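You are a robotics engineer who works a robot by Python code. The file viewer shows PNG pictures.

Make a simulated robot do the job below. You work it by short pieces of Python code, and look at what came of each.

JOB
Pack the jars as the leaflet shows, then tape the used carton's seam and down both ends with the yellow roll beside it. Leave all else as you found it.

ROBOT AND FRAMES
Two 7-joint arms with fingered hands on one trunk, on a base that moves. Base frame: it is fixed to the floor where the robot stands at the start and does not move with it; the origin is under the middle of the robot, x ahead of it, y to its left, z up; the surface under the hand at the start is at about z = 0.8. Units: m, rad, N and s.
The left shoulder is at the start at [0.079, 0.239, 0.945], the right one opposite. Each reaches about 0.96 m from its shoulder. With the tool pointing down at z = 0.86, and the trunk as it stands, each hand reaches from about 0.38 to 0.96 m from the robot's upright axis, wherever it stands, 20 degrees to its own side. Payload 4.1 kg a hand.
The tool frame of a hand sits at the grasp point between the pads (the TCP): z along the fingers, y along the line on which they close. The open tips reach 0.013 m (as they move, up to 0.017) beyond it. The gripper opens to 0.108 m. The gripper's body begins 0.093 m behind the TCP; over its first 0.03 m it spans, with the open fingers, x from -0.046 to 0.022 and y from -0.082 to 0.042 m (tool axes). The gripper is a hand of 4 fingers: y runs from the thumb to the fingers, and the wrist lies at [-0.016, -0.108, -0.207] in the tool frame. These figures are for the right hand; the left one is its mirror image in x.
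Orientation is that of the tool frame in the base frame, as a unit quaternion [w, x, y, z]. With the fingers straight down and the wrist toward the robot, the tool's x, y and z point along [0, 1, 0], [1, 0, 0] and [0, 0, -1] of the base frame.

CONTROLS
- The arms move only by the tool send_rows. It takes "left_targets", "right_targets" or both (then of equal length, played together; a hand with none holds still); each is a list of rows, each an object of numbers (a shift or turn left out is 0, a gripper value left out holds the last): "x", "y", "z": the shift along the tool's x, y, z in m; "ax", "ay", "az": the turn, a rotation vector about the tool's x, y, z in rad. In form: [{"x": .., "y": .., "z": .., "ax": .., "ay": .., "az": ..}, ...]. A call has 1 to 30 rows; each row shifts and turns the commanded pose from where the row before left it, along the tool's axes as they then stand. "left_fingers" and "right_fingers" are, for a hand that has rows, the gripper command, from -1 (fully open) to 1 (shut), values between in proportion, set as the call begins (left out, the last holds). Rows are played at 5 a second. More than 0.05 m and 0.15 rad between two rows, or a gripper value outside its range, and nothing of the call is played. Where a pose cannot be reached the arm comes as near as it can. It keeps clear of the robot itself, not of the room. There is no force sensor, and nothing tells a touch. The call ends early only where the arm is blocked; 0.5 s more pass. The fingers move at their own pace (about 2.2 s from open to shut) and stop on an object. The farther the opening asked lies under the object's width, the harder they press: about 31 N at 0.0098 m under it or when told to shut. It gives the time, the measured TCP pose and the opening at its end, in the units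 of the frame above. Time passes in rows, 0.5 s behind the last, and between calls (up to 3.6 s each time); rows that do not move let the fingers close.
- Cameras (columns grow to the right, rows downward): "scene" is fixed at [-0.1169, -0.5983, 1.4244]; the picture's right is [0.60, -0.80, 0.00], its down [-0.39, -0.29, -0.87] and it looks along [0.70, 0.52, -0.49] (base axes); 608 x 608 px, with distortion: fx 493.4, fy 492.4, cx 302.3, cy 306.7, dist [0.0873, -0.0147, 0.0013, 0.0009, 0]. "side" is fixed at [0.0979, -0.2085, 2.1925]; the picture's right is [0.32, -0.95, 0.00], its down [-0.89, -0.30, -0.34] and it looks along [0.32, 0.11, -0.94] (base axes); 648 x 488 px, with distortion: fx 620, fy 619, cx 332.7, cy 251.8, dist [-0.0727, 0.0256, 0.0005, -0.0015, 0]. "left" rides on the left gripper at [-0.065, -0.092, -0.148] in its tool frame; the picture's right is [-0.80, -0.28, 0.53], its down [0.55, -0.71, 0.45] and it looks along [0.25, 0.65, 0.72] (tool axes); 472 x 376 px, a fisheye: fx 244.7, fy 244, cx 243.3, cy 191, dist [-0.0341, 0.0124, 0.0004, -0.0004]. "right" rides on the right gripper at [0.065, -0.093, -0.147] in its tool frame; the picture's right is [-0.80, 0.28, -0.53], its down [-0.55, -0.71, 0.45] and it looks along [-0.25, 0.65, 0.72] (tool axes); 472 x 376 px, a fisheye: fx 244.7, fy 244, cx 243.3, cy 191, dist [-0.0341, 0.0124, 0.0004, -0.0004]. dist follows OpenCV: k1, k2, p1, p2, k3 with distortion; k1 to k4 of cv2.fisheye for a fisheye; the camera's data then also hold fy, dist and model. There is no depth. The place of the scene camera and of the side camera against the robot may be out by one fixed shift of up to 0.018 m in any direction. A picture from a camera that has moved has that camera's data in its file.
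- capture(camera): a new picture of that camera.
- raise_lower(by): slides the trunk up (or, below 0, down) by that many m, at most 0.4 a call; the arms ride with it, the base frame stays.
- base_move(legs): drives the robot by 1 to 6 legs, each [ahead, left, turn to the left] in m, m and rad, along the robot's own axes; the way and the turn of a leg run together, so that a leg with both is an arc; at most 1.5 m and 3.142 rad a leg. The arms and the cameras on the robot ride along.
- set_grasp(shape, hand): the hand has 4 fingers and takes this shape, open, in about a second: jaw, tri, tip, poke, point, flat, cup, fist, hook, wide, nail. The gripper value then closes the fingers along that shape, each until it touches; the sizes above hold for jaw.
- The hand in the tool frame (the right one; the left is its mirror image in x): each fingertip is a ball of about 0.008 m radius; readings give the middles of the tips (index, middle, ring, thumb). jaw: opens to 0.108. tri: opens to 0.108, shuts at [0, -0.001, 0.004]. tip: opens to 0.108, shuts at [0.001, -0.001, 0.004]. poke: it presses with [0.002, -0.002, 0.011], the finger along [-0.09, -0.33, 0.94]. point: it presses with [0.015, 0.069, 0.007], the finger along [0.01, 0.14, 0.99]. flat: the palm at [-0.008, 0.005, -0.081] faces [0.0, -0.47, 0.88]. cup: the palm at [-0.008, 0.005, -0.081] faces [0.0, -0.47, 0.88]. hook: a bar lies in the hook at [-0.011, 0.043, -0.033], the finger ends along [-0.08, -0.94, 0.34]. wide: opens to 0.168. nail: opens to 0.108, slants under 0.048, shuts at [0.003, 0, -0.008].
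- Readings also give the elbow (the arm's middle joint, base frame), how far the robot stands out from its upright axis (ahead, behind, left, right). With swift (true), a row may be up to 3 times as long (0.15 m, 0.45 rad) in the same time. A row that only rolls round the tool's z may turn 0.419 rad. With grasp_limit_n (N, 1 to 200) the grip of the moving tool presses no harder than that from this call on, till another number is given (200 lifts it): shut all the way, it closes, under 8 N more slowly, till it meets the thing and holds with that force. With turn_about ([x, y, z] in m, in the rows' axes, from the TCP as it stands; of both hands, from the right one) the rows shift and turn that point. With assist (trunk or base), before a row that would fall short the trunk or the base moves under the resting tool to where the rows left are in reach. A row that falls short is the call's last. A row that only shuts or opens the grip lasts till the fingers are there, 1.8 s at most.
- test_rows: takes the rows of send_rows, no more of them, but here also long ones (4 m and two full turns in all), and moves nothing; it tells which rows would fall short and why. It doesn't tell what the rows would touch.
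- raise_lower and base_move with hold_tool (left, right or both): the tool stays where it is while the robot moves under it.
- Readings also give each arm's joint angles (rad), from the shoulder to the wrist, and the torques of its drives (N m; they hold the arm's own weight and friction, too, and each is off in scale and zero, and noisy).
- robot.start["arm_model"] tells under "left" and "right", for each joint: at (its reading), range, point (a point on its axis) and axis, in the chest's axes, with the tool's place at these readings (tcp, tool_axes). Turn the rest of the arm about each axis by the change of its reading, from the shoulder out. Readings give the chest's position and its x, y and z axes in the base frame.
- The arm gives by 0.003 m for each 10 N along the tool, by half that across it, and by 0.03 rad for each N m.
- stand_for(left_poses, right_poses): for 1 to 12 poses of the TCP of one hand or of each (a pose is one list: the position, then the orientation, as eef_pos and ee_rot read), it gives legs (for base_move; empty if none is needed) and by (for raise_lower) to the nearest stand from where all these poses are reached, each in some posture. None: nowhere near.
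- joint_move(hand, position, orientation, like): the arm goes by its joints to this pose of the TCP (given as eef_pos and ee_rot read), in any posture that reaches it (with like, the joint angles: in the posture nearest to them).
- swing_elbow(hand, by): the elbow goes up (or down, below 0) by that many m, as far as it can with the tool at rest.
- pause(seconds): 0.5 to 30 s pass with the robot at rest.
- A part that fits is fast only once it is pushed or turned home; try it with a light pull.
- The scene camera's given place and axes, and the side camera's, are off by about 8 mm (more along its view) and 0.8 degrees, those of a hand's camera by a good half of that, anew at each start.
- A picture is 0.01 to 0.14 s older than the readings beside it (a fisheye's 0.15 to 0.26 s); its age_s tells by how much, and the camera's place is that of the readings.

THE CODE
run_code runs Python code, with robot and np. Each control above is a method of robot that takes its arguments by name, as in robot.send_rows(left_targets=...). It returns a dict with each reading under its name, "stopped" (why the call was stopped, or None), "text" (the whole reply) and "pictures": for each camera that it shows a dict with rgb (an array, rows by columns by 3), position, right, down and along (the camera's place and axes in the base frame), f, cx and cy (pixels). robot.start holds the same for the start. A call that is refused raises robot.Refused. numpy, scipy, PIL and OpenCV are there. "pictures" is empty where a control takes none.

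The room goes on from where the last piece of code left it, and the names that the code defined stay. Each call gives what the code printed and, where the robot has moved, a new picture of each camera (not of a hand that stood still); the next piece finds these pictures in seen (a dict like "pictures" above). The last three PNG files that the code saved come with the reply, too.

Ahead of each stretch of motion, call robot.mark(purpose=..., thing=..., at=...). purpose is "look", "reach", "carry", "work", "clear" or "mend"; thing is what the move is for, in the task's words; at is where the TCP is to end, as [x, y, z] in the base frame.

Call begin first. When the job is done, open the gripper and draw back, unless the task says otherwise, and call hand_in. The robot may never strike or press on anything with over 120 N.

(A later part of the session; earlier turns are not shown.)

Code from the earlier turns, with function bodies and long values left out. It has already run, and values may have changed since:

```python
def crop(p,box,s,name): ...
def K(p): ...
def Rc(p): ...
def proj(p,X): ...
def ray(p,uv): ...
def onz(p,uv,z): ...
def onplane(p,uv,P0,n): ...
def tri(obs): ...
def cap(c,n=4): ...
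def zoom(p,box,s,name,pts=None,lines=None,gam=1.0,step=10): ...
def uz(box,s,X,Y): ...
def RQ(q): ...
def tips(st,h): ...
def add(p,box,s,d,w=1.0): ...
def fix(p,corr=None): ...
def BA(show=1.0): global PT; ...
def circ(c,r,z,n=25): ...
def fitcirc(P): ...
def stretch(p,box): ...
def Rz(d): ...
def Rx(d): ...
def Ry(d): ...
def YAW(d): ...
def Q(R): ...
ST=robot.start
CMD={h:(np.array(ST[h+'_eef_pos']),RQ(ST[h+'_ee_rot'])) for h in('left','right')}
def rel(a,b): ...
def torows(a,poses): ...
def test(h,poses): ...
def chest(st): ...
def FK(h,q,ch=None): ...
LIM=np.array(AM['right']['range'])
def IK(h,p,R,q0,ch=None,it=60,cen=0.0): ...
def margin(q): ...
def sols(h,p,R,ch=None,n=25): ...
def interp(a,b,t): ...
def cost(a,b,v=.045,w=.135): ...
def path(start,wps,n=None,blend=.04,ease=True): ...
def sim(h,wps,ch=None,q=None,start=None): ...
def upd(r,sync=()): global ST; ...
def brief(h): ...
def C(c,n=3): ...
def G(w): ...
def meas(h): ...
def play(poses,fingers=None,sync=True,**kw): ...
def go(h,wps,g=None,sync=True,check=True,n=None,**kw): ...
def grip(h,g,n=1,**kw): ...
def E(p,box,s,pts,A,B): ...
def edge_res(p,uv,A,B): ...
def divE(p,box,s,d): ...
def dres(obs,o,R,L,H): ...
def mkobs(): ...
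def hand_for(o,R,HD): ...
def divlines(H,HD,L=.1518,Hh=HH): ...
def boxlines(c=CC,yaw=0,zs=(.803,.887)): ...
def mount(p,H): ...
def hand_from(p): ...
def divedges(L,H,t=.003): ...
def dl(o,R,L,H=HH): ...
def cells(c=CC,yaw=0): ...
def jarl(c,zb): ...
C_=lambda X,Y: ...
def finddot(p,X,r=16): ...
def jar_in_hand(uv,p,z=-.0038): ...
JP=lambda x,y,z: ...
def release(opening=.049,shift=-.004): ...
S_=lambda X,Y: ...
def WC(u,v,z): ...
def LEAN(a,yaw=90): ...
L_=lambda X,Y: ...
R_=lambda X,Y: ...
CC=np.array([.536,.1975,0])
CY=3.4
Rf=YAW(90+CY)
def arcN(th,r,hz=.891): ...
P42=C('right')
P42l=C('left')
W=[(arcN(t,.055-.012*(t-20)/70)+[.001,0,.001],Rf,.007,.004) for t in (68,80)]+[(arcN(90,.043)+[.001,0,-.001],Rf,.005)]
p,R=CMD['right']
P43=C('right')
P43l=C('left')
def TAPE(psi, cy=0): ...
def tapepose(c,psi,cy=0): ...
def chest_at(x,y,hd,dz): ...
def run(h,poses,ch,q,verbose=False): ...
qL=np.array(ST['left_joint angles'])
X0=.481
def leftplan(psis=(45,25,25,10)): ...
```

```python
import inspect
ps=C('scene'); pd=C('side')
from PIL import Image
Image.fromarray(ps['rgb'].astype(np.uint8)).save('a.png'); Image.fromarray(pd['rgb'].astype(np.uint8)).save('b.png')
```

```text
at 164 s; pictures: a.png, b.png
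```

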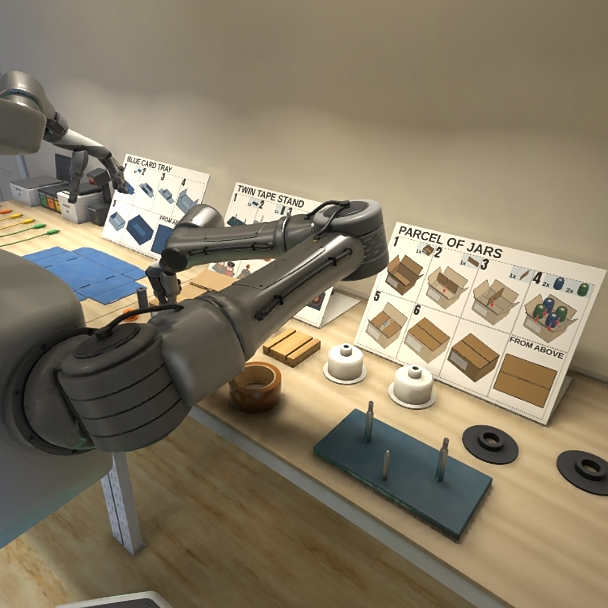

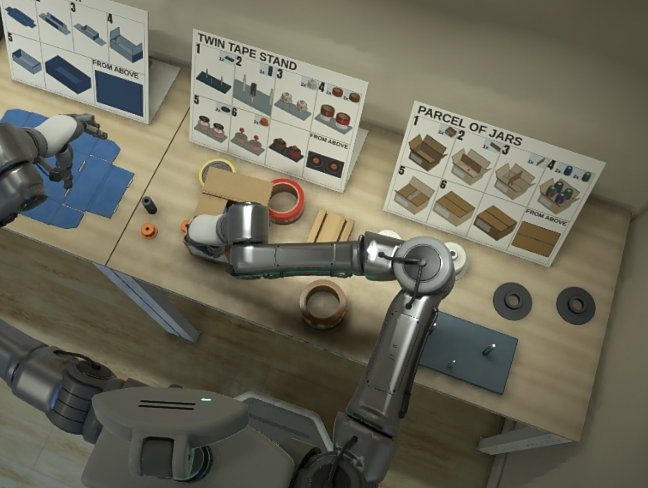

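```python
print(LIM.T)
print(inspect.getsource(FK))
for h in ('left','right'):
    print(h, np.round(ST[h+'_joint angles'],2), ST[h+'_eef_pos'])
X0=.481
for stand in [(-.15,0,0,0),(-.15,0,0,-.1),(0,0,0,.2)]:
  ch=chest_at(*stand)
  for h in ('left','right'):
    for psi in (-135,-90,-45,0,45,90,135,180):
        p,R=tapepose([X0,.19,.941],psi)
        S=sols(h,p,R,ch,n=14)
        S=sorted(S,key=lambda q:-margin(q))[:3]
        print(stand,h,psi,[(q.round(1).tolist(),round(margin(q),2),FK(h,q,ch)[2][3].round(2).tolist()) for q in S])
```

```text
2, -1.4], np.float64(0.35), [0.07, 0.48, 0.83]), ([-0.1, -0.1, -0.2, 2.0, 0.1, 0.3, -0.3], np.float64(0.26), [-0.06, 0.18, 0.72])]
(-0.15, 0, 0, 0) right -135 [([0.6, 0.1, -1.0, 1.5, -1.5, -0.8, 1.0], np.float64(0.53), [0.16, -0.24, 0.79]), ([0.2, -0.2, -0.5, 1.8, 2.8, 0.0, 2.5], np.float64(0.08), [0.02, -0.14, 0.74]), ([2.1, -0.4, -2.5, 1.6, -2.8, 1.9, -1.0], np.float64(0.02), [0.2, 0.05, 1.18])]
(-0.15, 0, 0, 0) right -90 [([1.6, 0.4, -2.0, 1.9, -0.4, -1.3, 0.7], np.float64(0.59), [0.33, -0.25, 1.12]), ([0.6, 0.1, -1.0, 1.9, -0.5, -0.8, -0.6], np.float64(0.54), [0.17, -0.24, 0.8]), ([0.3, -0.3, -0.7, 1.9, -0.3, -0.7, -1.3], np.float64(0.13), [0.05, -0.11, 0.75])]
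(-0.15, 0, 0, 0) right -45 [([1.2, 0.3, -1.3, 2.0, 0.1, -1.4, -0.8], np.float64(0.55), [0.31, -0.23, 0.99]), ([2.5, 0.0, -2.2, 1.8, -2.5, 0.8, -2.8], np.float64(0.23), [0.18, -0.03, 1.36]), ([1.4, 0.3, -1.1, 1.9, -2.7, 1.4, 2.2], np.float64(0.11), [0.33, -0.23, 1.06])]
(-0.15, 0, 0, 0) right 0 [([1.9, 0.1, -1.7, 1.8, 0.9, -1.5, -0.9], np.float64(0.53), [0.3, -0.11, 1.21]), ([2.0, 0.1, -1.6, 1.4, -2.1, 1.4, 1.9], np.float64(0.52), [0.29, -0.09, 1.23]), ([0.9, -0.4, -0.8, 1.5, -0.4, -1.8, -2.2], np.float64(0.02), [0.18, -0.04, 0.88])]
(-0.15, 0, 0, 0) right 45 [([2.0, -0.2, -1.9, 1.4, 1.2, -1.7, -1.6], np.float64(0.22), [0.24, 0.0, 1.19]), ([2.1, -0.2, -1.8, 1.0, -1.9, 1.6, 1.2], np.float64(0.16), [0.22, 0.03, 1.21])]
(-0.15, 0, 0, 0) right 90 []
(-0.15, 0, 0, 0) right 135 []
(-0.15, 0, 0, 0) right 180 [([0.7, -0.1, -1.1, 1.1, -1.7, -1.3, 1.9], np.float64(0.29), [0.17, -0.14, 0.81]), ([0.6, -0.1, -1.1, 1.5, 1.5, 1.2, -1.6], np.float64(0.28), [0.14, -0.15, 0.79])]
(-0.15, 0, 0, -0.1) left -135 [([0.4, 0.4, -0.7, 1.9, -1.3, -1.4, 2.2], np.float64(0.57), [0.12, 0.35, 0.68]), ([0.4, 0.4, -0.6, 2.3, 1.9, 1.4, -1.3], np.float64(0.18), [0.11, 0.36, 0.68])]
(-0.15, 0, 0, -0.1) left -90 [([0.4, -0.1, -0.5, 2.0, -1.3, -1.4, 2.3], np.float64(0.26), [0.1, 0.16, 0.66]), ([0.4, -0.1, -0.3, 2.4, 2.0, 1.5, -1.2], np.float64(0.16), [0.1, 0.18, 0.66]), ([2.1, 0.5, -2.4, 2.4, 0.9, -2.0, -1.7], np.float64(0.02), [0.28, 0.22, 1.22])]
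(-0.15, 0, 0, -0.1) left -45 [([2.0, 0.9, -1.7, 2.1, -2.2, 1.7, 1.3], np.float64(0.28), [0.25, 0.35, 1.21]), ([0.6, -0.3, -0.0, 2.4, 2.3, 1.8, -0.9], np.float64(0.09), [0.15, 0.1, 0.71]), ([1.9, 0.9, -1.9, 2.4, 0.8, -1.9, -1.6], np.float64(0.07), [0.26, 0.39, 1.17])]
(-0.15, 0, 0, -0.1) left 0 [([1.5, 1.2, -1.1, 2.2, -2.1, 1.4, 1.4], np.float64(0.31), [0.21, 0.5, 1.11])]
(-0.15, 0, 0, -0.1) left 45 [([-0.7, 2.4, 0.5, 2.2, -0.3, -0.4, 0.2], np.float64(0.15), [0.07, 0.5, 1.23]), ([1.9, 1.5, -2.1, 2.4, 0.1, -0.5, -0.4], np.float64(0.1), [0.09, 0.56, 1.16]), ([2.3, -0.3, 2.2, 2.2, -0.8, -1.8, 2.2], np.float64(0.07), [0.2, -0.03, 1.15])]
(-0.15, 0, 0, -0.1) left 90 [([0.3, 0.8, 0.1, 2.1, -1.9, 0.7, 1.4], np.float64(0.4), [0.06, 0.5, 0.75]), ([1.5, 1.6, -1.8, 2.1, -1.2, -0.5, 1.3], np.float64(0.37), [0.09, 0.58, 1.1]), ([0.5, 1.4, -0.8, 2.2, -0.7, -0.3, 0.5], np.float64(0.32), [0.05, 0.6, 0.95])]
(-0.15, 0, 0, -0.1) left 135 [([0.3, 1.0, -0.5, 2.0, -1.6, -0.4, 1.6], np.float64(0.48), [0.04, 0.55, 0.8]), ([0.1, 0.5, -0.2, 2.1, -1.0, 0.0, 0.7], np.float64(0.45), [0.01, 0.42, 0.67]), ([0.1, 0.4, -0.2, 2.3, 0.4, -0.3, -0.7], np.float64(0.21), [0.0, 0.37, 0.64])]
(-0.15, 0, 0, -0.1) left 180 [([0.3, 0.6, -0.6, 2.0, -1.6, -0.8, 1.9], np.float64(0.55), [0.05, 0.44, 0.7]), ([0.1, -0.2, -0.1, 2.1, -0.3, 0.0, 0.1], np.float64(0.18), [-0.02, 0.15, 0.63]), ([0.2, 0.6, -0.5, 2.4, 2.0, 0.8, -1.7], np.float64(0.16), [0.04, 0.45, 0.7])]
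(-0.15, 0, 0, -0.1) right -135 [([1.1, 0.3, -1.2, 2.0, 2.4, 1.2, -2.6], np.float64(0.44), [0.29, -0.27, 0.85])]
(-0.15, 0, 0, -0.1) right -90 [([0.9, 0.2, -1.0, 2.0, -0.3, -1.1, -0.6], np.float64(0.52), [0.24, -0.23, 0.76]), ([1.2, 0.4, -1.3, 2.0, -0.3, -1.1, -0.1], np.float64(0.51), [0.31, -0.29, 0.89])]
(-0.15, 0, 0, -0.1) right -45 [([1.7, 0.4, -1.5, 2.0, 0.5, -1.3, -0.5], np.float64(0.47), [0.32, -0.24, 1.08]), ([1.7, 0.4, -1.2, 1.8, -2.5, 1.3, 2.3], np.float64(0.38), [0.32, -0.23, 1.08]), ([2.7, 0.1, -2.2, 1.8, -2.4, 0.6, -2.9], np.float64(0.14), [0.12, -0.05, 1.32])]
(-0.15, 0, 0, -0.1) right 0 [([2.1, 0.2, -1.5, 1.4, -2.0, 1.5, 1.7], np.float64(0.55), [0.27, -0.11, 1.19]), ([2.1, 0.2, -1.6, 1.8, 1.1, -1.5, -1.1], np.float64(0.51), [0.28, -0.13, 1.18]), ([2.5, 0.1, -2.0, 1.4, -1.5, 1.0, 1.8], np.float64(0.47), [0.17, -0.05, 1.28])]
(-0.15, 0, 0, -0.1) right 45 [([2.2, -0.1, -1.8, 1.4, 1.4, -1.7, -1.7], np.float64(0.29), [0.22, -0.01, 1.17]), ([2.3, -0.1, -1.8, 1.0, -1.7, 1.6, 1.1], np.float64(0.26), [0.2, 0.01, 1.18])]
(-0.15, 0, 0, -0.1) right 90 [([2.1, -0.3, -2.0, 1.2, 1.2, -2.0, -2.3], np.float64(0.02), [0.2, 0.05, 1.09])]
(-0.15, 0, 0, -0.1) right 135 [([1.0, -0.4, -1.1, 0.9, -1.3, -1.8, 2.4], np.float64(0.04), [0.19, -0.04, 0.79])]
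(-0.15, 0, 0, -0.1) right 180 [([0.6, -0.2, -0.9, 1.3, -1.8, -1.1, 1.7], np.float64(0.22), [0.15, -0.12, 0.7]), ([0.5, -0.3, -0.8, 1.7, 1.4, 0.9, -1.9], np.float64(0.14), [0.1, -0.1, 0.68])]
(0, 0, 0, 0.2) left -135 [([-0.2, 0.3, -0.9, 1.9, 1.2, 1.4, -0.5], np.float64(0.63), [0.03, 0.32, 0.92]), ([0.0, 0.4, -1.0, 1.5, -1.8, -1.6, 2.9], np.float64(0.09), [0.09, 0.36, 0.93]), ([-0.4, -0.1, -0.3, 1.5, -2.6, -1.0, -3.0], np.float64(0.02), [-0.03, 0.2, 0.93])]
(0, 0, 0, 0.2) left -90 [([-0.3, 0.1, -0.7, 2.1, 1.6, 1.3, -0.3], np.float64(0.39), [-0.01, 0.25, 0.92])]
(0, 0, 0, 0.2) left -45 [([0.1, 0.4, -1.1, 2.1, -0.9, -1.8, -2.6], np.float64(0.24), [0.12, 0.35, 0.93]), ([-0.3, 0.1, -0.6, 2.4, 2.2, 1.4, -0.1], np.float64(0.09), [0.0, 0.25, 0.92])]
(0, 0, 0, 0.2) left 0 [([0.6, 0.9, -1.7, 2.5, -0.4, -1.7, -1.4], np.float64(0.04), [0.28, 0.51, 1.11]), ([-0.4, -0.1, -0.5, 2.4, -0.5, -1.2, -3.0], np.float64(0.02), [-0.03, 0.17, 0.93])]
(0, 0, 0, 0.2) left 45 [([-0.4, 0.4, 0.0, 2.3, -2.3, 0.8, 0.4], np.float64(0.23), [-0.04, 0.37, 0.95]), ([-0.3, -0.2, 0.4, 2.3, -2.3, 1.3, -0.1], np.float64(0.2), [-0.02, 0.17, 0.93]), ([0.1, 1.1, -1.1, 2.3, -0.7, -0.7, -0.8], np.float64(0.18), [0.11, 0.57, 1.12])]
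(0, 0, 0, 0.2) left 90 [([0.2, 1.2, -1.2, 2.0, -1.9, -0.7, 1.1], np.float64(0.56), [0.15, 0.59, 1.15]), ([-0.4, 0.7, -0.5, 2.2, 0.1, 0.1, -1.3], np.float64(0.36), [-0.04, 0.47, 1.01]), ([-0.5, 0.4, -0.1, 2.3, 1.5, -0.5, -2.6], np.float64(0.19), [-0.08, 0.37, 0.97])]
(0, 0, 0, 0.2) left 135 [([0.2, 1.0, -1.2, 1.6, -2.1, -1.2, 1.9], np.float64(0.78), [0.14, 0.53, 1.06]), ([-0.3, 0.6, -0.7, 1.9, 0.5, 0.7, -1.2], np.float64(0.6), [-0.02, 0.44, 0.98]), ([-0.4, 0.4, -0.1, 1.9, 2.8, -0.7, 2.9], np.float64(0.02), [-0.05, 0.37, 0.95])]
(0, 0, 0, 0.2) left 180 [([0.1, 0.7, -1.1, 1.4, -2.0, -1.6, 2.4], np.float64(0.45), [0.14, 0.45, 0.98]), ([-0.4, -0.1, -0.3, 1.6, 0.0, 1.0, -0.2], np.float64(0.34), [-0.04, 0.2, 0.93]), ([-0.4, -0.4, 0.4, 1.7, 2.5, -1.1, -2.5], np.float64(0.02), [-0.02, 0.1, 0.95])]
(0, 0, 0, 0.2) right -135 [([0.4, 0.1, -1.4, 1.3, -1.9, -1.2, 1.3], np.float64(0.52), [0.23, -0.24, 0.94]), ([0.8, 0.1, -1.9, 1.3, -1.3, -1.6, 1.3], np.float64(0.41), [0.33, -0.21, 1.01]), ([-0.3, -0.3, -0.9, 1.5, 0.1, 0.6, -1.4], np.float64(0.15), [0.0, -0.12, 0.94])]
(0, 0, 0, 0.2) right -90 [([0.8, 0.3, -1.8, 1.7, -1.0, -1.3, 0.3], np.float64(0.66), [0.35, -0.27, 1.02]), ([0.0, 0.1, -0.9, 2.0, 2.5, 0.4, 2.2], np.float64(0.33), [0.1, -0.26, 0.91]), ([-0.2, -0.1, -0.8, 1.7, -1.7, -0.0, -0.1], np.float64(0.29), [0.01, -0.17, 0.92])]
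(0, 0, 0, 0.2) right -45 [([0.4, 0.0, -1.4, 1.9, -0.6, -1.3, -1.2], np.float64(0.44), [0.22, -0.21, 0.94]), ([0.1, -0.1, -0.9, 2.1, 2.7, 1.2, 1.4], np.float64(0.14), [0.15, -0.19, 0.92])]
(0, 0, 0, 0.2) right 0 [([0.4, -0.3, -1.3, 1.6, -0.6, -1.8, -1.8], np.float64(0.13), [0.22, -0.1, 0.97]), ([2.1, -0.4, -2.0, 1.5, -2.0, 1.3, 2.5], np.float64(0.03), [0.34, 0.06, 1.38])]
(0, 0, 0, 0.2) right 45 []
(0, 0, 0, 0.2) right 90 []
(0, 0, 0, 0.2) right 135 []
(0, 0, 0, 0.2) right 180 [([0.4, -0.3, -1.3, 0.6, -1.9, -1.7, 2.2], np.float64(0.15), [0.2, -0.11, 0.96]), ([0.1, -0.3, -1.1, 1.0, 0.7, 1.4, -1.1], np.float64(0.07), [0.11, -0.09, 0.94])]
at 164 s; pictures: none, as the robot has not moved
```

```python
X0=.478; Y0=.19
def ballpose(b,R,off=(-.001,.038,.008)): return (np.array(b,float)-R@np.array(off),R)
def arcF(phi,r,off=.0105,v=0.0):
    a=np.radians(phi); return WC(.064+r*np.sin(a)+off*np.cos(a),v,.891+r*np.cos(a)-off*np.sin(a))
RL=LEAN(30,0)
plan=[([.465,.195,.96],YAW(80)),ballpose([.68,.205,.94],RL),ballpose(arcF(68,.058),RL),ballpose(arcF(0,.052),RL),ballpose(arcF(-90,.04),RL),ballpose(WC(.08,0,.876),RL),ballpose([X0+.073,Y0,.876],RL),
      ([.62,.23,.96],YAW(70)),([.664,.237,.835],YAW(90)),([.62,.2,.98],Ry(-20)@YAW(90))]
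q=run('right',plan,None,np.array(ST['right_joint angles']),True)[-1][2]
def TP(c,psi): 
    R=TAPE(psi); return (np.array(c,float)-R[:,1]*.042-R[:,2]*.008,R)
for stand in [(-.12,0,0,0),(-.18,0,0,0),(-.18,.05,0,0),(-.2,.1,0,0),(-.15,.05,0,.05),(-.15,.05,-10,0)]:
    ch=chest_at(*stand); print(stand)
    tp=[TP([X0,.05,.96],-50),TP([X0,.0635,.853],-45),TP([X0,.11,.941],-35),TP([X0,.27,.941],0),TP([X0,.3165,.853],5)]
    run('right',tp,ch,q,True)
```

```text
right [0.465 0.195 0.96 ] [ 1.73  0.5  -1.4   2.03  1.35 -0.83  0.64] margin 0.48 err 0.000 elbow [ 0.47 -0.26  1.2 ]
right [0.651 0.204 0.966] [ 1.87  0.02 -1.42  0.79  1.76 -1.49  1.07] margin 0.42 err 0.000 elbow [ 0.43 -0.07  1.19]
right [0.629 0.204 0.929] [ 1.81  0.09 -1.43  1.01  1.7  -1.44  1.22] margin 0.49 err 0.000 elbow [ 0.45 -0.1   1.18]
right [0.581 0.201 0.969] [ 1.86  0.19 -1.38  1.27  1.72 -1.48  1.38] margin 0.54 err 0.000 elbow [ 0.45 -0.13  1.21]
right [0.531 0.198 0.927] [ 1.81  0.24 -1.42  1.51  1.67 -1.42  1.57] margin 0.56 err 0.000 elbow [ 0.46 -0.15  1.2 ]
right [0.587 0.202 0.902] [ 1.76  0.16 -1.43  1.27  1.63 -1.41  1.4 ] margin 0.56 err 0.000 elbow [ 0.46 -0.13  1.17]
right [0.522 0.189 0.902] [ 1.76  0.25 -1.43  1.58  1.62 -1.4   1.62] margin 0.60 err 0.000 elbow [ 0.47 -0.16  1.18]
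right [0.62 0.23 0.96] [ 1.65  0.32 -1.27  1.48  1.46 -0.95  0.32] margin 0.67 err 0.000 elbow [ 0.47 -0.2   1.15]
right [0.664 0.237 0.835] [ 1.48  0.09 -1.18  0.98  1.68 -1.   -0.5 ] margin 0.50 err 0.000 elbow [ 0.46 -0.14  1.06]
right [0.62 0.2  0.98] [ 1.63  0.42 -1.27  1.68  1.31 -0.93  0.01] margin 0.64 err 0.000 elbow [ 0.48 -0.24  1.15]
(-0.12, 0, 0, 0)
right [0.47  0.018 0.987] [ 1.56  0.77 -1.76  2.37  0.07 -1.28 -0.26] margin 0.15 err 0.000 elbow [ 0.33 -0.38  1.15]
right [0.47  0.034 0.883] [ 1.37  0.62 -1.83  2.21 -0.08 -1.32 -0.33] margin 0.22 err 0.000 elbow [ 0.34 -0.35  1.06]
right [0.47  0.086 0.975] [ 1.61  0.52 -1.68  2.24  0.34 -1.44 -0.49] margin 0.27 err 0.000 elbow [ 0.36 -0.28  1.15]
right [0.47  0.27  0.983] [ 1.95 -0.06 -1.66  1.57  0.98 -1.51 -0.98] margin 0.34 err 0.000 elbow [ 0.3  -0.04  1.2 ]
right [0.47  0.32  0.895] [ 1.85 -0.32 -1.77  1.22  0.97 -1.45 -1.08] margin 0.08 err 0.000 elbow [0.26 0.02 1.12]
(-0.18, 0, 0, 0)
right [0.47  0.018 0.987] [ 1.52  0.79 -1.69  2.2   0.1  -1.11 -0.34] margin 0.31 err 0.000 elbow [ 0.27 -0.39  1.14]
right [0.47  0.034 0.883] [ 1.34  0.64 -1.75  2.06 -0.05 -1.14 -0.4 ] margin 0.38 err 0.000 elbow [ 0.28 -0.36  1.06]
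right [0.47  0.086 0.975] [ 1.59  0.55 -1.66  2.08  0.35 -1.28 -0.58] margin 0.43 err 0.000 elbow [ 0.29 -0.29  1.14]
right [0.47  0.27  0.983] [ 1.91 -0.06 -1.69  1.4   0.96 -1.41 -1.11] margin 0.35 err 0.000 elbow [ 0.24 -0.04  1.18]
right [0.47  0.32  0.895] [ 1.78 -0.33 -1.79  1.01  0.95 -1.35 -1.24] margin 0.07 err 0.000 elbow [0.2  0.02 1.1 ]
(-0.18, 0.05, 0, 0)
right [0.47  0.018 0.987] [ 1.45  0.92 -1.66  2.26  0.06 -1.04 -0.39] margin 0.25 err 0.000 elbow [ 0.24 -0.39  1.13]
right [0.47  0.034 0.883] [ 1.27  0.77 -1.71  2.12 -0.1  -1.09 -0.45] margin 0.31 err 0.000 elbow [ 0.25 -0.36  1.05]
right [0.47  0.086 0.975] [ 1.53  0.68 -1.64  2.17  0.3  -1.26 -0.63] margin 0.34 err 0.000 elbow [ 0.28 -0.3   1.13]
right [0.47  0.27  0.983] [ 1.88  0.08 -1.69  1.6   0.9  -1.45 -1.05] margin 0.44 err 0.000 elbow [ 0.27 -0.04  1.19]
right [0.47  0.32  0.895] [ 1.77 -0.17 -1.79  1.29  0.88 -1.41 -1.13] margin 0.23 err 0.000 elbow [0.24 0.03 1.12]
(-0.2, 0.1, 0, 0)
right [0.47  0.018 0.987] [ 1.37  1.05 -1.6   2.24  0.05 -0.9  -0.46] margin 0.27 err 0.000 elbow [ 0.19 -0.38  1.12]
right [0.47  0.034 0.883] [ 1.19  0.9  -1.64  2.11 -0.12 -0.96 -0.51] margin 0.33 err 0.000 elbow [ 0.2  -0.36  1.04]
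right [0.47  0.086 0.975] [ 1.47  0.81 -1.62  2.19  0.28 -1.17 -0.69] margin 0.32 err 0.000 elbow [ 0.24 -0.3   1.13]
right [0.47  0.27  0.983] [ 1.83  0.21 -1.7   1.71  0.85 -1.45 -1.06] margin 0.40 err 0.000 elbow [ 0.26 -0.04  1.19]
right [0.47  0.32  0.895] [ 1.73 -0.03 -1.79  1.44  0.81 -1.42 -1.11] margin 0.37 err 0.000 elbow [0.24 0.03 1.12]
(-0.15, 0.05, 0, 0.05)
right [0.47  0.018 0.987] [ 1.37  0.88 -1.75  2.29 -0.1  -1.12 -0.33] margin 0.23 err 0.000 elbow [ 0.28 -0.38  1.15]
right [0.47  0.034 0.883] [ 1.18  0.73 -1.78  2.11 -0.23 -1.14 -0.39] margin 0.31 err 0.000 elbow [ 0.28 -0.35  1.06]
right [0.47  0.086 0.975] [ 1.42  0.63 -1.69  2.2   0.17 -1.35 -0.59] margin 0.31 err 0.000 elbow [ 0.31 -0.29  1.14]
right [0.47  0.27  0.983] [ 1.77  0.03 -1.7   1.64  0.8  -1.53 -0.99] margin 0.40 err 0.000 elbow [ 0.3  -0.04  1.2 ]
right [0.47  0.32  0.895] [ 1.67 -0.21 -1.82  1.3   0.79 -1.46 -1.07] margin 0.19 err 0.000 elbow [0.26 0.03 1.13]
(-0.15, 0.05, -10, 0)
right [0.47  0.018 0.987] [ 1.52  0.72 -1.67  2.21  0.08 -1.03 -0.39] margin 0.30 err 0.000 elbow [ 0.24 -0.39  1.13]
right [0.47  0.034 0.883] [ 1.34  0.58 -1.74  2.07 -0.08 -1.07 -0.46] margin 0.36 err 0.000 elbow [ 0.25 -0.36  1.05]
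right [0.47  0.086 0.975] [ 1.61  0.48 -1.66  2.12  0.32 -1.23 -0.61] margin 0.40 err 0.000 elbow [ 0.27 -0.3   1.14]
right [0.47  0.27  0.983] [ 1.98 -0.11 -1.66  1.52  0.94 -1.39 -1.07] margin 0.29 err 0.000 elbow [ 0.25 -0.04  1.2 ]
right [0.47  0.32  0.895] [ 1.88 -0.37 -1.77  1.19  0.93 -1.34 -1.16] margin 0.03 err 0.000 elbow [0.22 0.03 1.12]
at 164 s; pictures: none, as the robot has not moved
```

```python
robot.mark(purpose='clear',thing='near long flap',at=[.475,.195,.955])
go('right',[([.475,.195,.955],YAW(80),.035)])
upd(robot.set_grasp(shape='jaw',hand='right'),sync=('right',))
p1,_=ballpose([.683,.205,.94],RL)
robot.mark(purpose='reach',thing='far long flap',at=p1.tolist())
go('right',[([.58,.2,.99],Rz(35)@Ry(18)@YAW(0),.045,.06),(p1,RL)],g=G(.06))
print(tips(ST,'right'), ST['right_fingertips'], ST['right_grip_width'])
```

```text
right t 165.5 pos [0.473, 0.1952, 0.9544] err mm [-2.   0.2 -0.6] rot err deg [-0.3  0.1 -0.1] w 0.0 q [1.768, 0.515, -1.436, 2.025, 1.368, -0.792, 0.634] elbow [0.4668, -0.258, 1.2087] stopped None
right t 169.5 pos [0.6555, 0.2032, 0.9676] err mm [ 1.4 -1.1  1.7] rot err deg [ 0.3  0.1 -0.2] w 0.0605 q [1.901, 0.035, -1.47, 0.791, 1.822, -1.464, 1.061] elbow [0.4313, -0.0681, 1.1966] stopped None
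[[0.6853 0.2148 0.9454]
 [0.6869 0.1945 0.9449]
 [0.6913 0.1783 0.9473]
 [0.6218 0.197  0.9838]] [[0.0098, 0.0375, 0.004], [-0.0105, 0.0381, 0.0041], [-0.027, 0.0398, 0.0002], [-0.0042, -0.0375, 0.003]] 0.0605
at 169 s; pictures: scene, right, side
```

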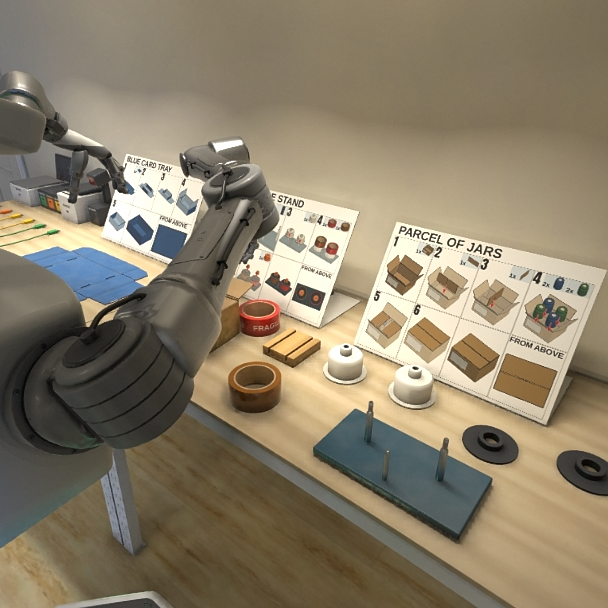

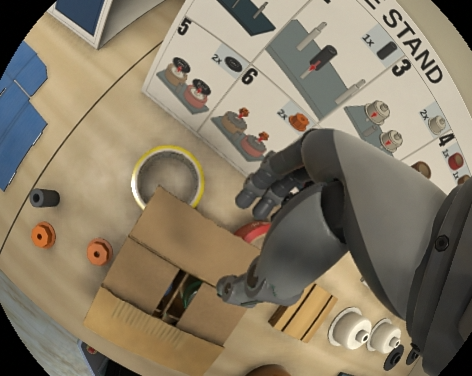

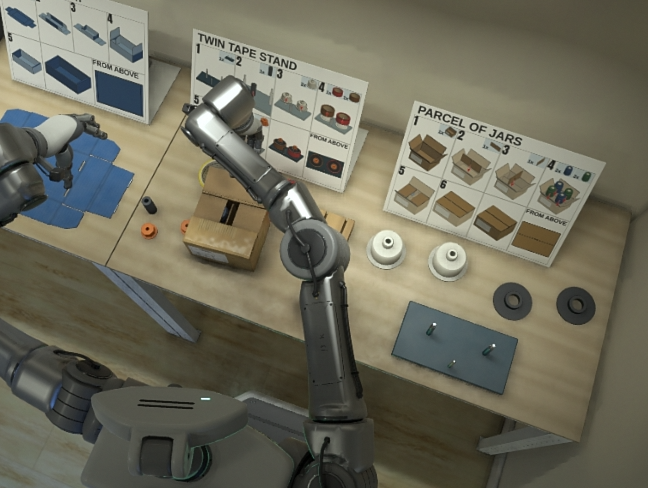

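```python
pr=fix(C('right')); pd=fix(C('side'))
def flapF(phi,L=.063):
    a=np.radians(phi); u=.064+L*np.sin(a); z=.891+L*np.cos(a)
    return [WC(.064,-.079,.891),WC(u,-.079,z),WC(u,.079,z),WC(.064,.079,.891),WC(.064,-.079,.891)]
def topl(z=.893): return [WC(-.0645,-.0805,z),WC(.0645,-.0805,z),WC(.0645,.0805,z),WC(-.0645,.0805,z),WC(-.0645,-.0805,z)]
zoom(pr,(70,130,290,376),4,'a.png',lines=[flapF(68),topl()],pts=tips(ST,'right'))
zoom(pd,(160,140,300,280),6,'b.png',lines=[flapF(68),topl()],gam=.7)
zoom(pr,(70,130,290,376),4,'c.png')
```

```text
at 169 s; pictures: a.png, b.png, c.png
```

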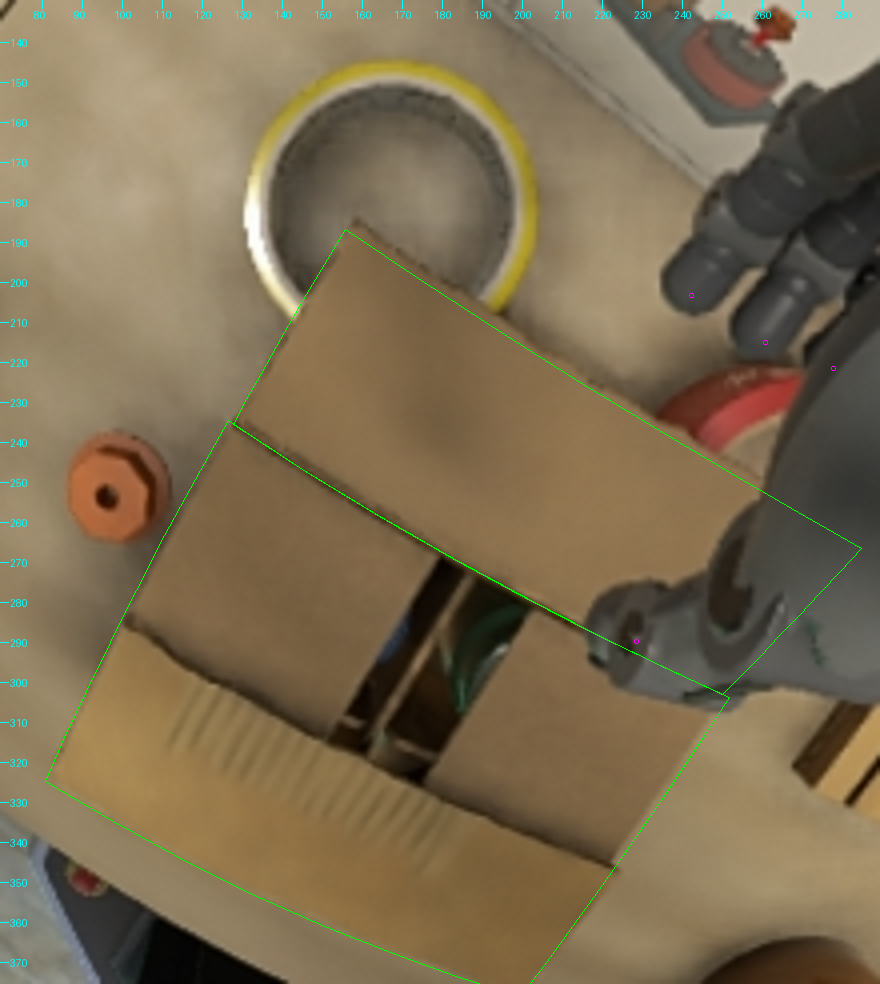

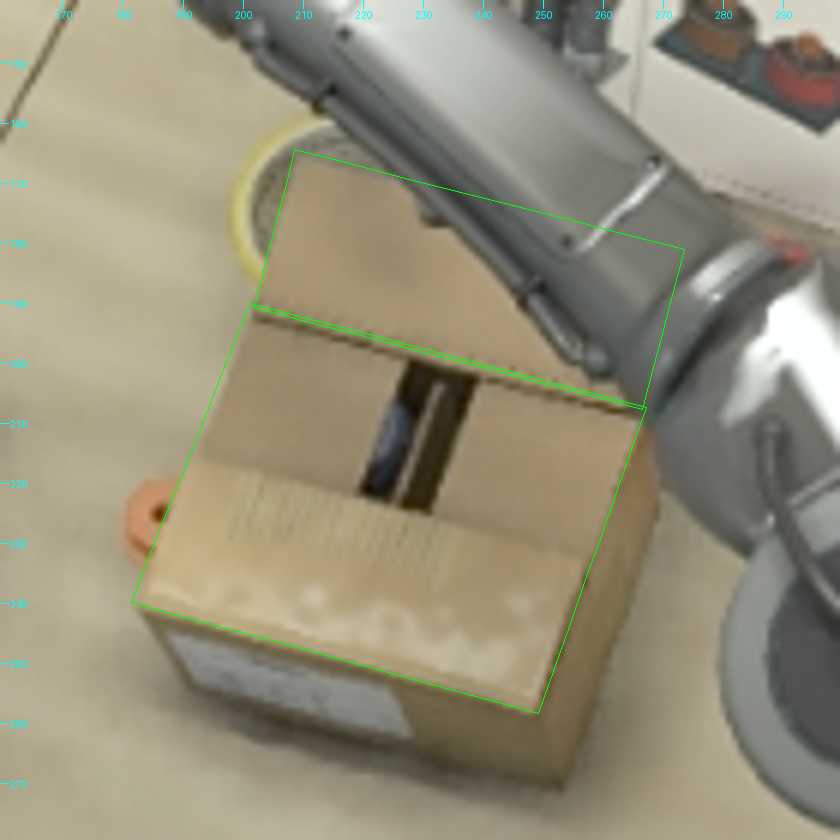

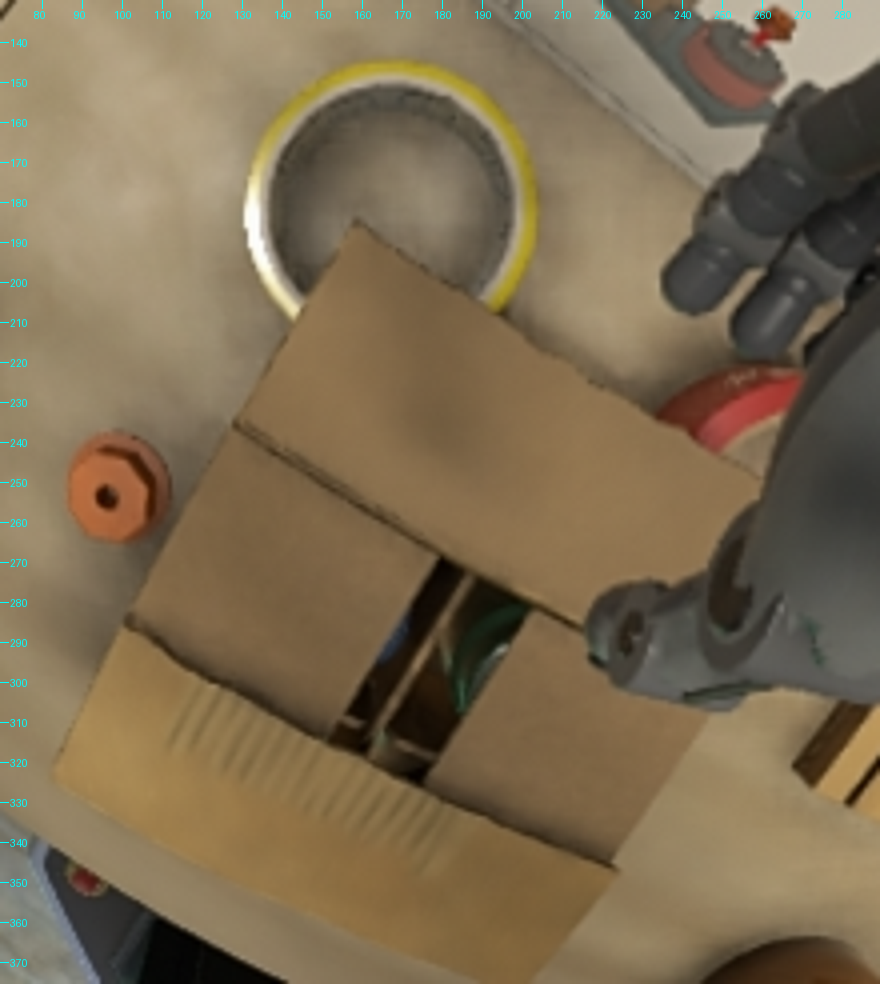

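```python
OFF=(0,.038,.004)
def BP(b,R=None): return ballpose(b,RL if R is None else R,OFF)
w=[BP([.68,.205,.898])+(.022,.012), BP(arcF(78,.059))+(.014,.005)]
for ph,r in [(62,.057),(45,.056),(28,.055),(11,.054),(-6,.052),(-23,.05),(-40,.048)]:
    w.append(BP(arcF(ph,r))+(.014,.008))
robot.mark(purpose='work',thing='far long flap',at=w[-1][0].tolist())
go('right',w)
print(tips(ST,'right'))
pr=fix(C('right')); pd=fix(C('side'))
zoom(pr,(60,60,360,376),3,'a.png',lines=[flapF(-40),topl()],pts=tips(ST,'right'))
zoom(pd,(160,140,300,280),6,'b.png',lines=[flapF(-40),topl()],gam=.7)
```

```text
right t 172.6 pos [0.5448, 0.1984, 0.9572] err mm [-1.5  0.3  0.2] rot err deg [ 0.2 -0.2 -0.1] w 0.0605 q [1.957, 0.258, -1.518, 1.464, 1.833, -1.328, 1.499] elbow [0.4443, -0.1425, 1.2471] stopped None
[[0.5747 0.21   0.9351]
 [0.5764 0.1898 0.9347]
 [0.5807 0.1735 0.9371]
 [0.5111 0.1922 0.9732]]
at 173 s; pictures: scene, right, side, a.png, b.png
```

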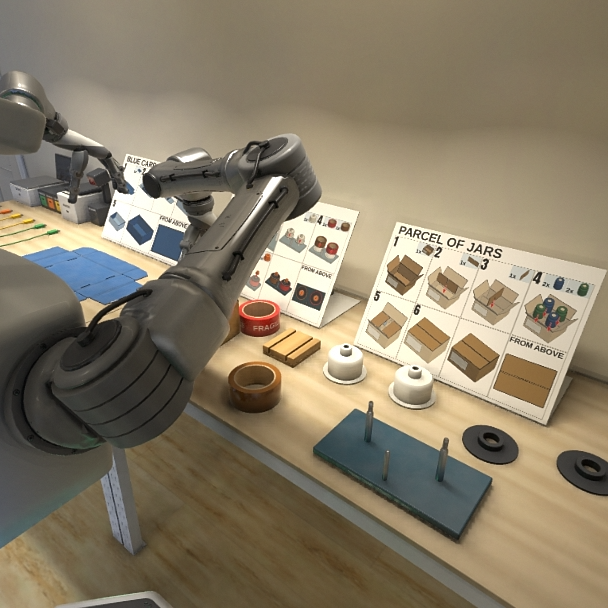

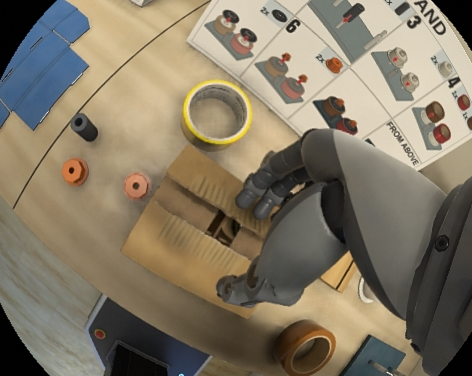

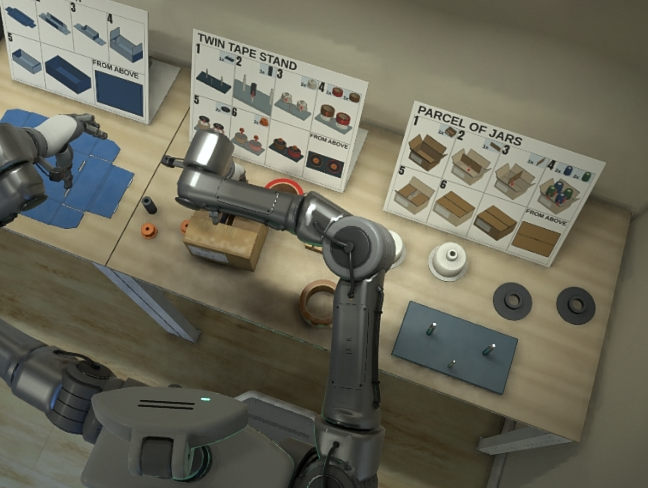

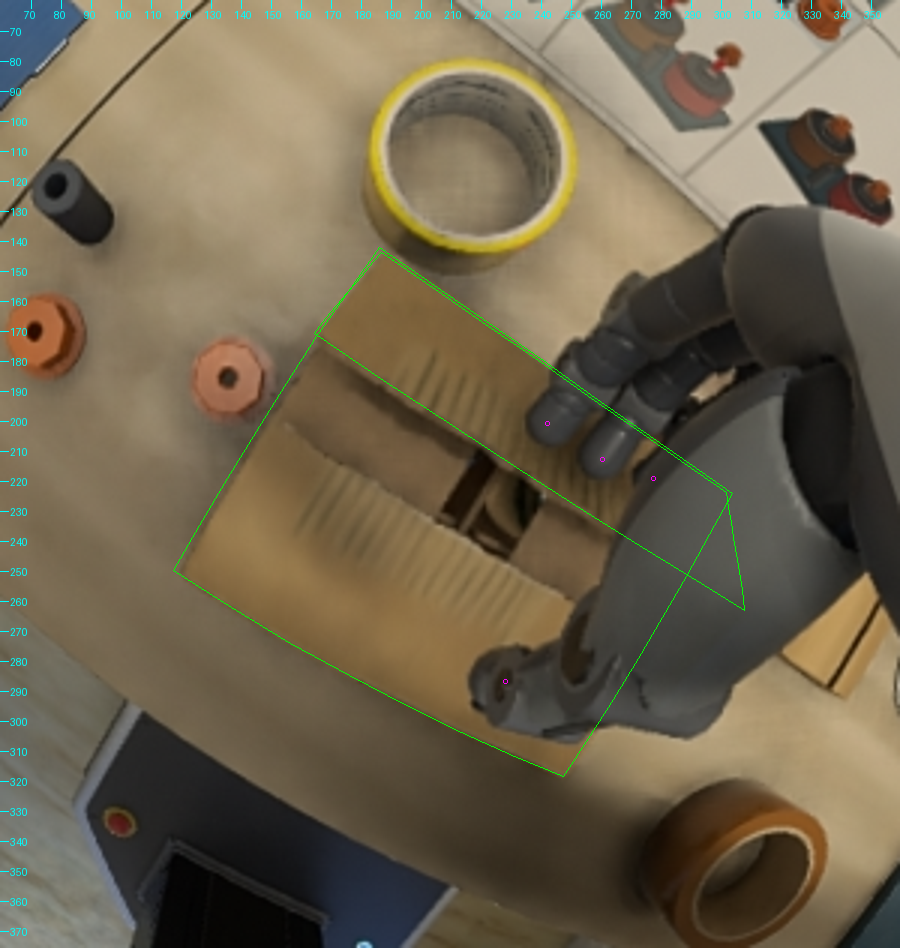

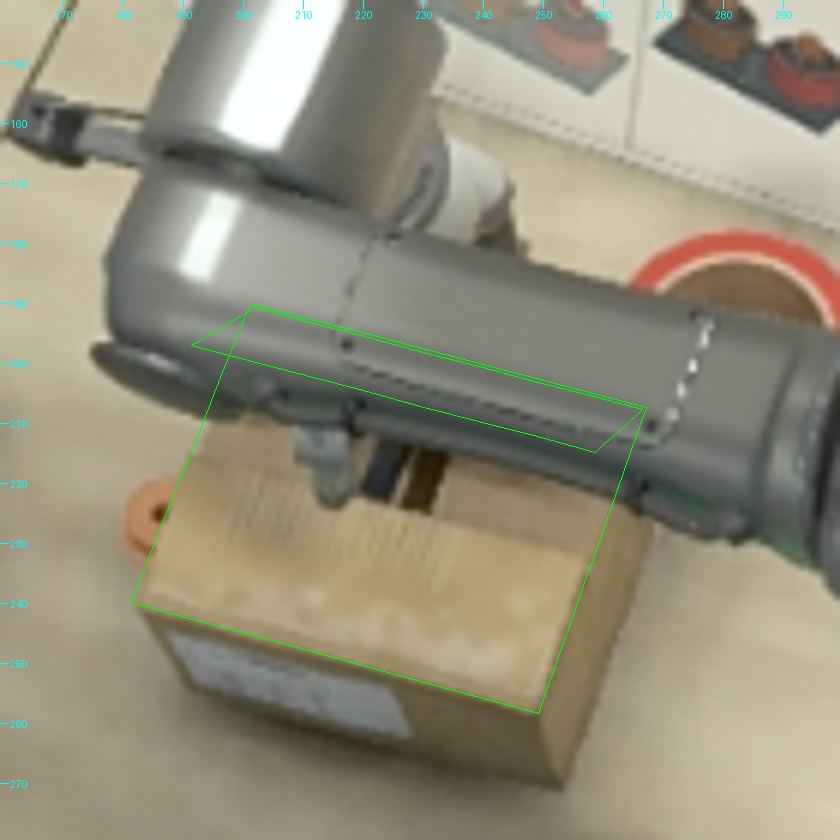

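```python
w=[]
for ph,r in [(-57,.046),(-74,.044)]:
    w.append(BP(arcF(ph,r))+(.013,.008))
w.append(BP(arcF(-90,.043,off=.0095))+(.007,.005))
robot.mark(purpose='work',thing='far long flap',at=w[-1][0].tolist())
go('right',w,sync=False)
print(tips(ST,'right'), ST['right_joint torques'])
pr=fix(C('right')); pd=fix(C('side'))
zoom(pr,(60,60,360,376),3,'a.png',lines=[flapF(-90),topl()],pts=tips(ST,'right'))
zoom(pr,(100,100,300,320),4.5,'b.png')
```

```text
right t 173.9 pos [0.5263, 0.1975, 0.9248] err mm [0.2 0.6 1.8] rot err deg [ 0.3 -0.4 -0. ] w 0.0601 q [1.939, 0.26, -1.569, 1.555, 1.794, -1.257, 1.58] elbow [0.4465, -0.1442, 1.2413] stopped None
[[0.5565 0.2081 0.9028]
 [0.558  0.189  0.9024]
 [0.5623 0.1727 0.9048]
 [0.4925 0.1912 0.9407]] [18.34, 5.97, 8.52, -2.43, -0.61, 0.34, 0.03]
at 174 s; pictures: scene, right, side, a.png, b.png
```

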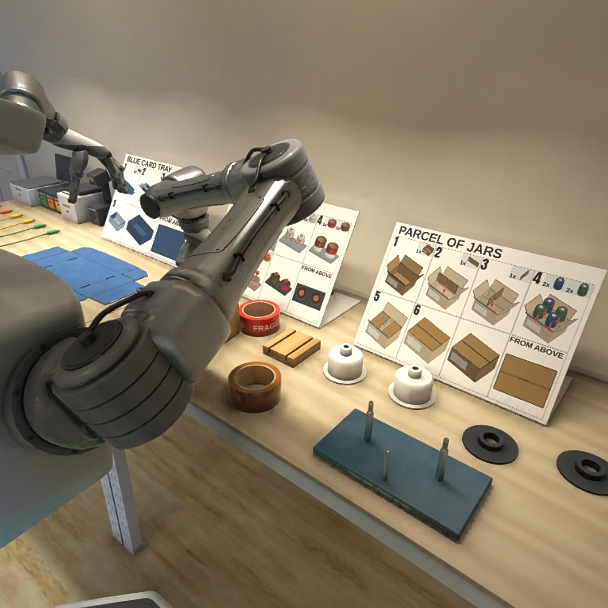

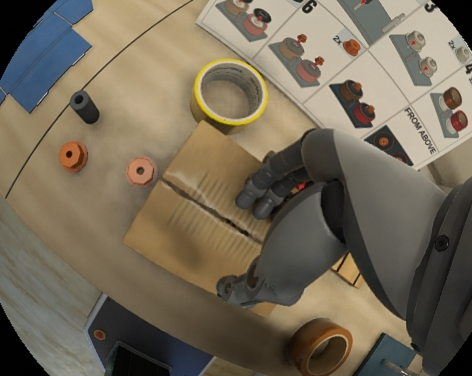

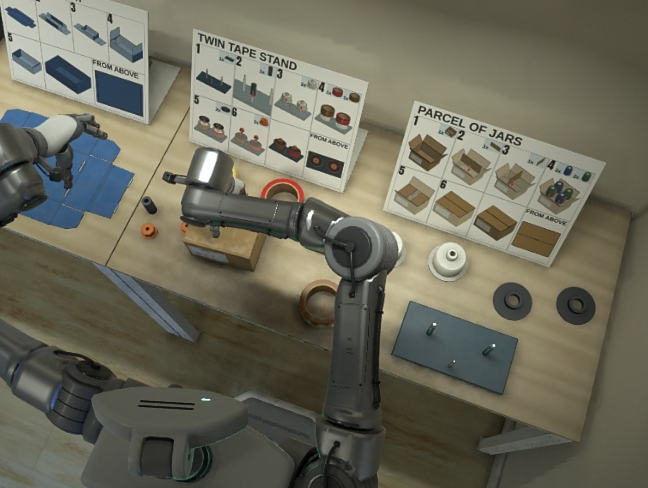

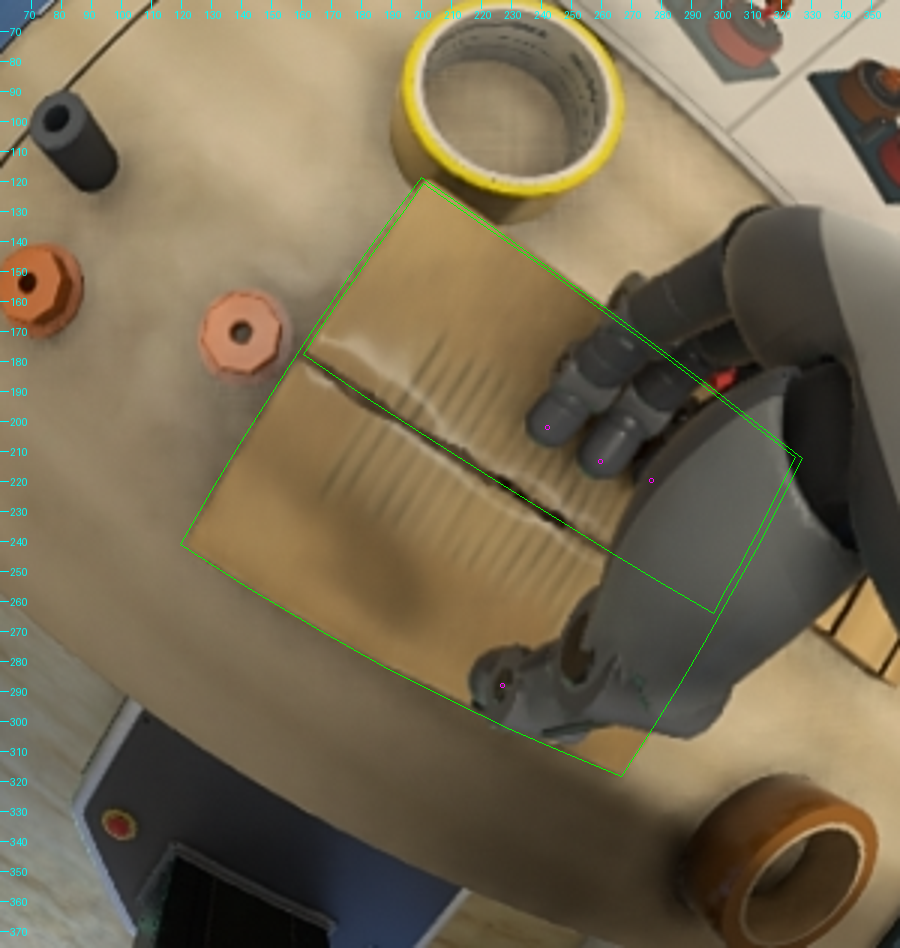

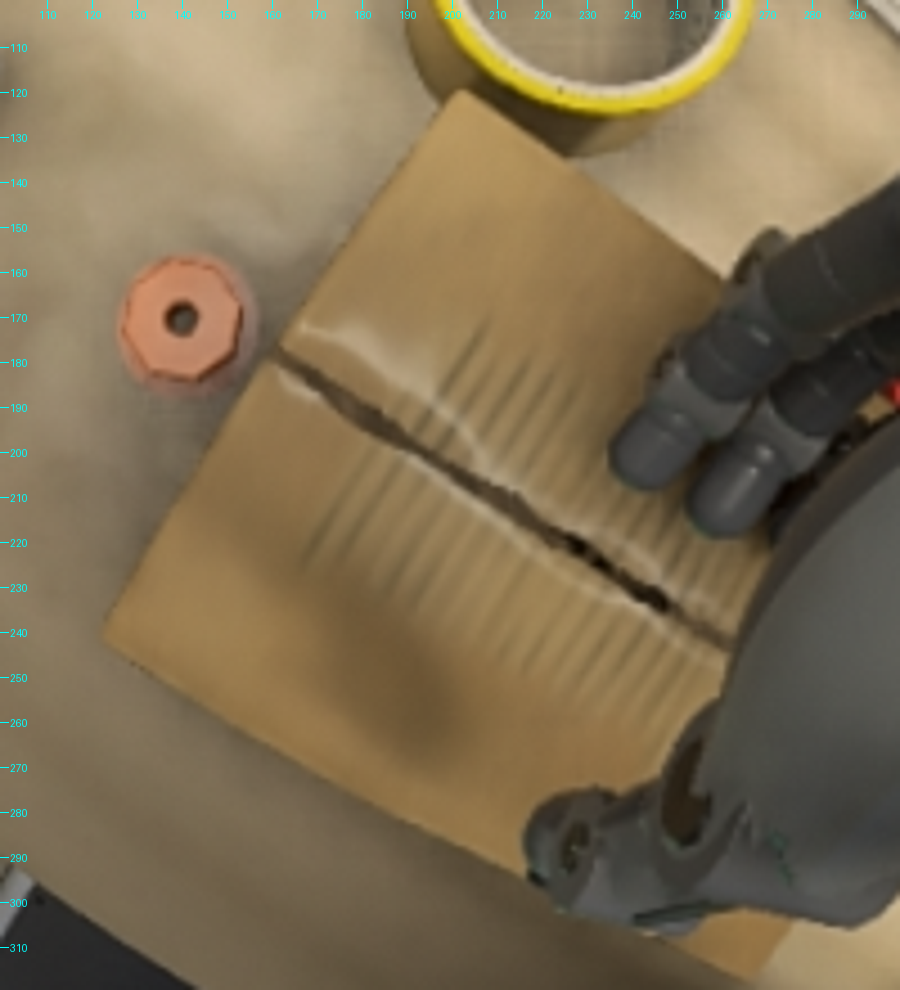

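```python
R00=Ry(30)@YAW(0); R1=Rz(2)@R00
pa=BP([.618,.2,.877],R1)
robot.mark(purpose='mend',thing='carton',at=BP([.5505,.195,.877],R00)[0].tolist())
go('right',[BP([.57,.2,.916])+(.03,.01),BP([.622,.2,.914],R1)+(.03,.014),pa+(.02,.008),BP([.5505,.195,.877],R00)+(.011,.005)],sync=True)
print(tips(ST,'right'), ST['right_joint torques'])
pr=fix(C('right')); pd=fix(C('side'))
CC=[.478,.1925,0]; CY=0
zoom(pr,(60,60,360,376),3,'a.png',lines=[flapF(-90),topl()],pts=tips(ST,'right'))
zoom(pd,(160,160,300,300),6,'b.png',lines=[flapF(-90),topl(),topl(.801)],gam=.7)
```

```text
right t 176.6 pos [0.5196, 0.1941, 0.898] err mm [ 0.  -0.9 -1.5] rot err deg [-0.5  0.1  0.3] w 0.0606 q [1.916, 0.251, -1.595, 1.59, 1.768, -1.241, 1.667] elbow [0.4458, -0.146, 1.2299] stopped None
[[0.5489 0.2032 0.8752]
 [0.5499 0.1854 0.8761]
 [0.5541 0.1671 0.8781]
 [0.4857 0.1899 0.9142]] [18.84, 6.29, 10.5, -3.31, -0.62, 0.02, -0.08]
at 177 s; pictures: scene, right, side, a.png, b.png
```

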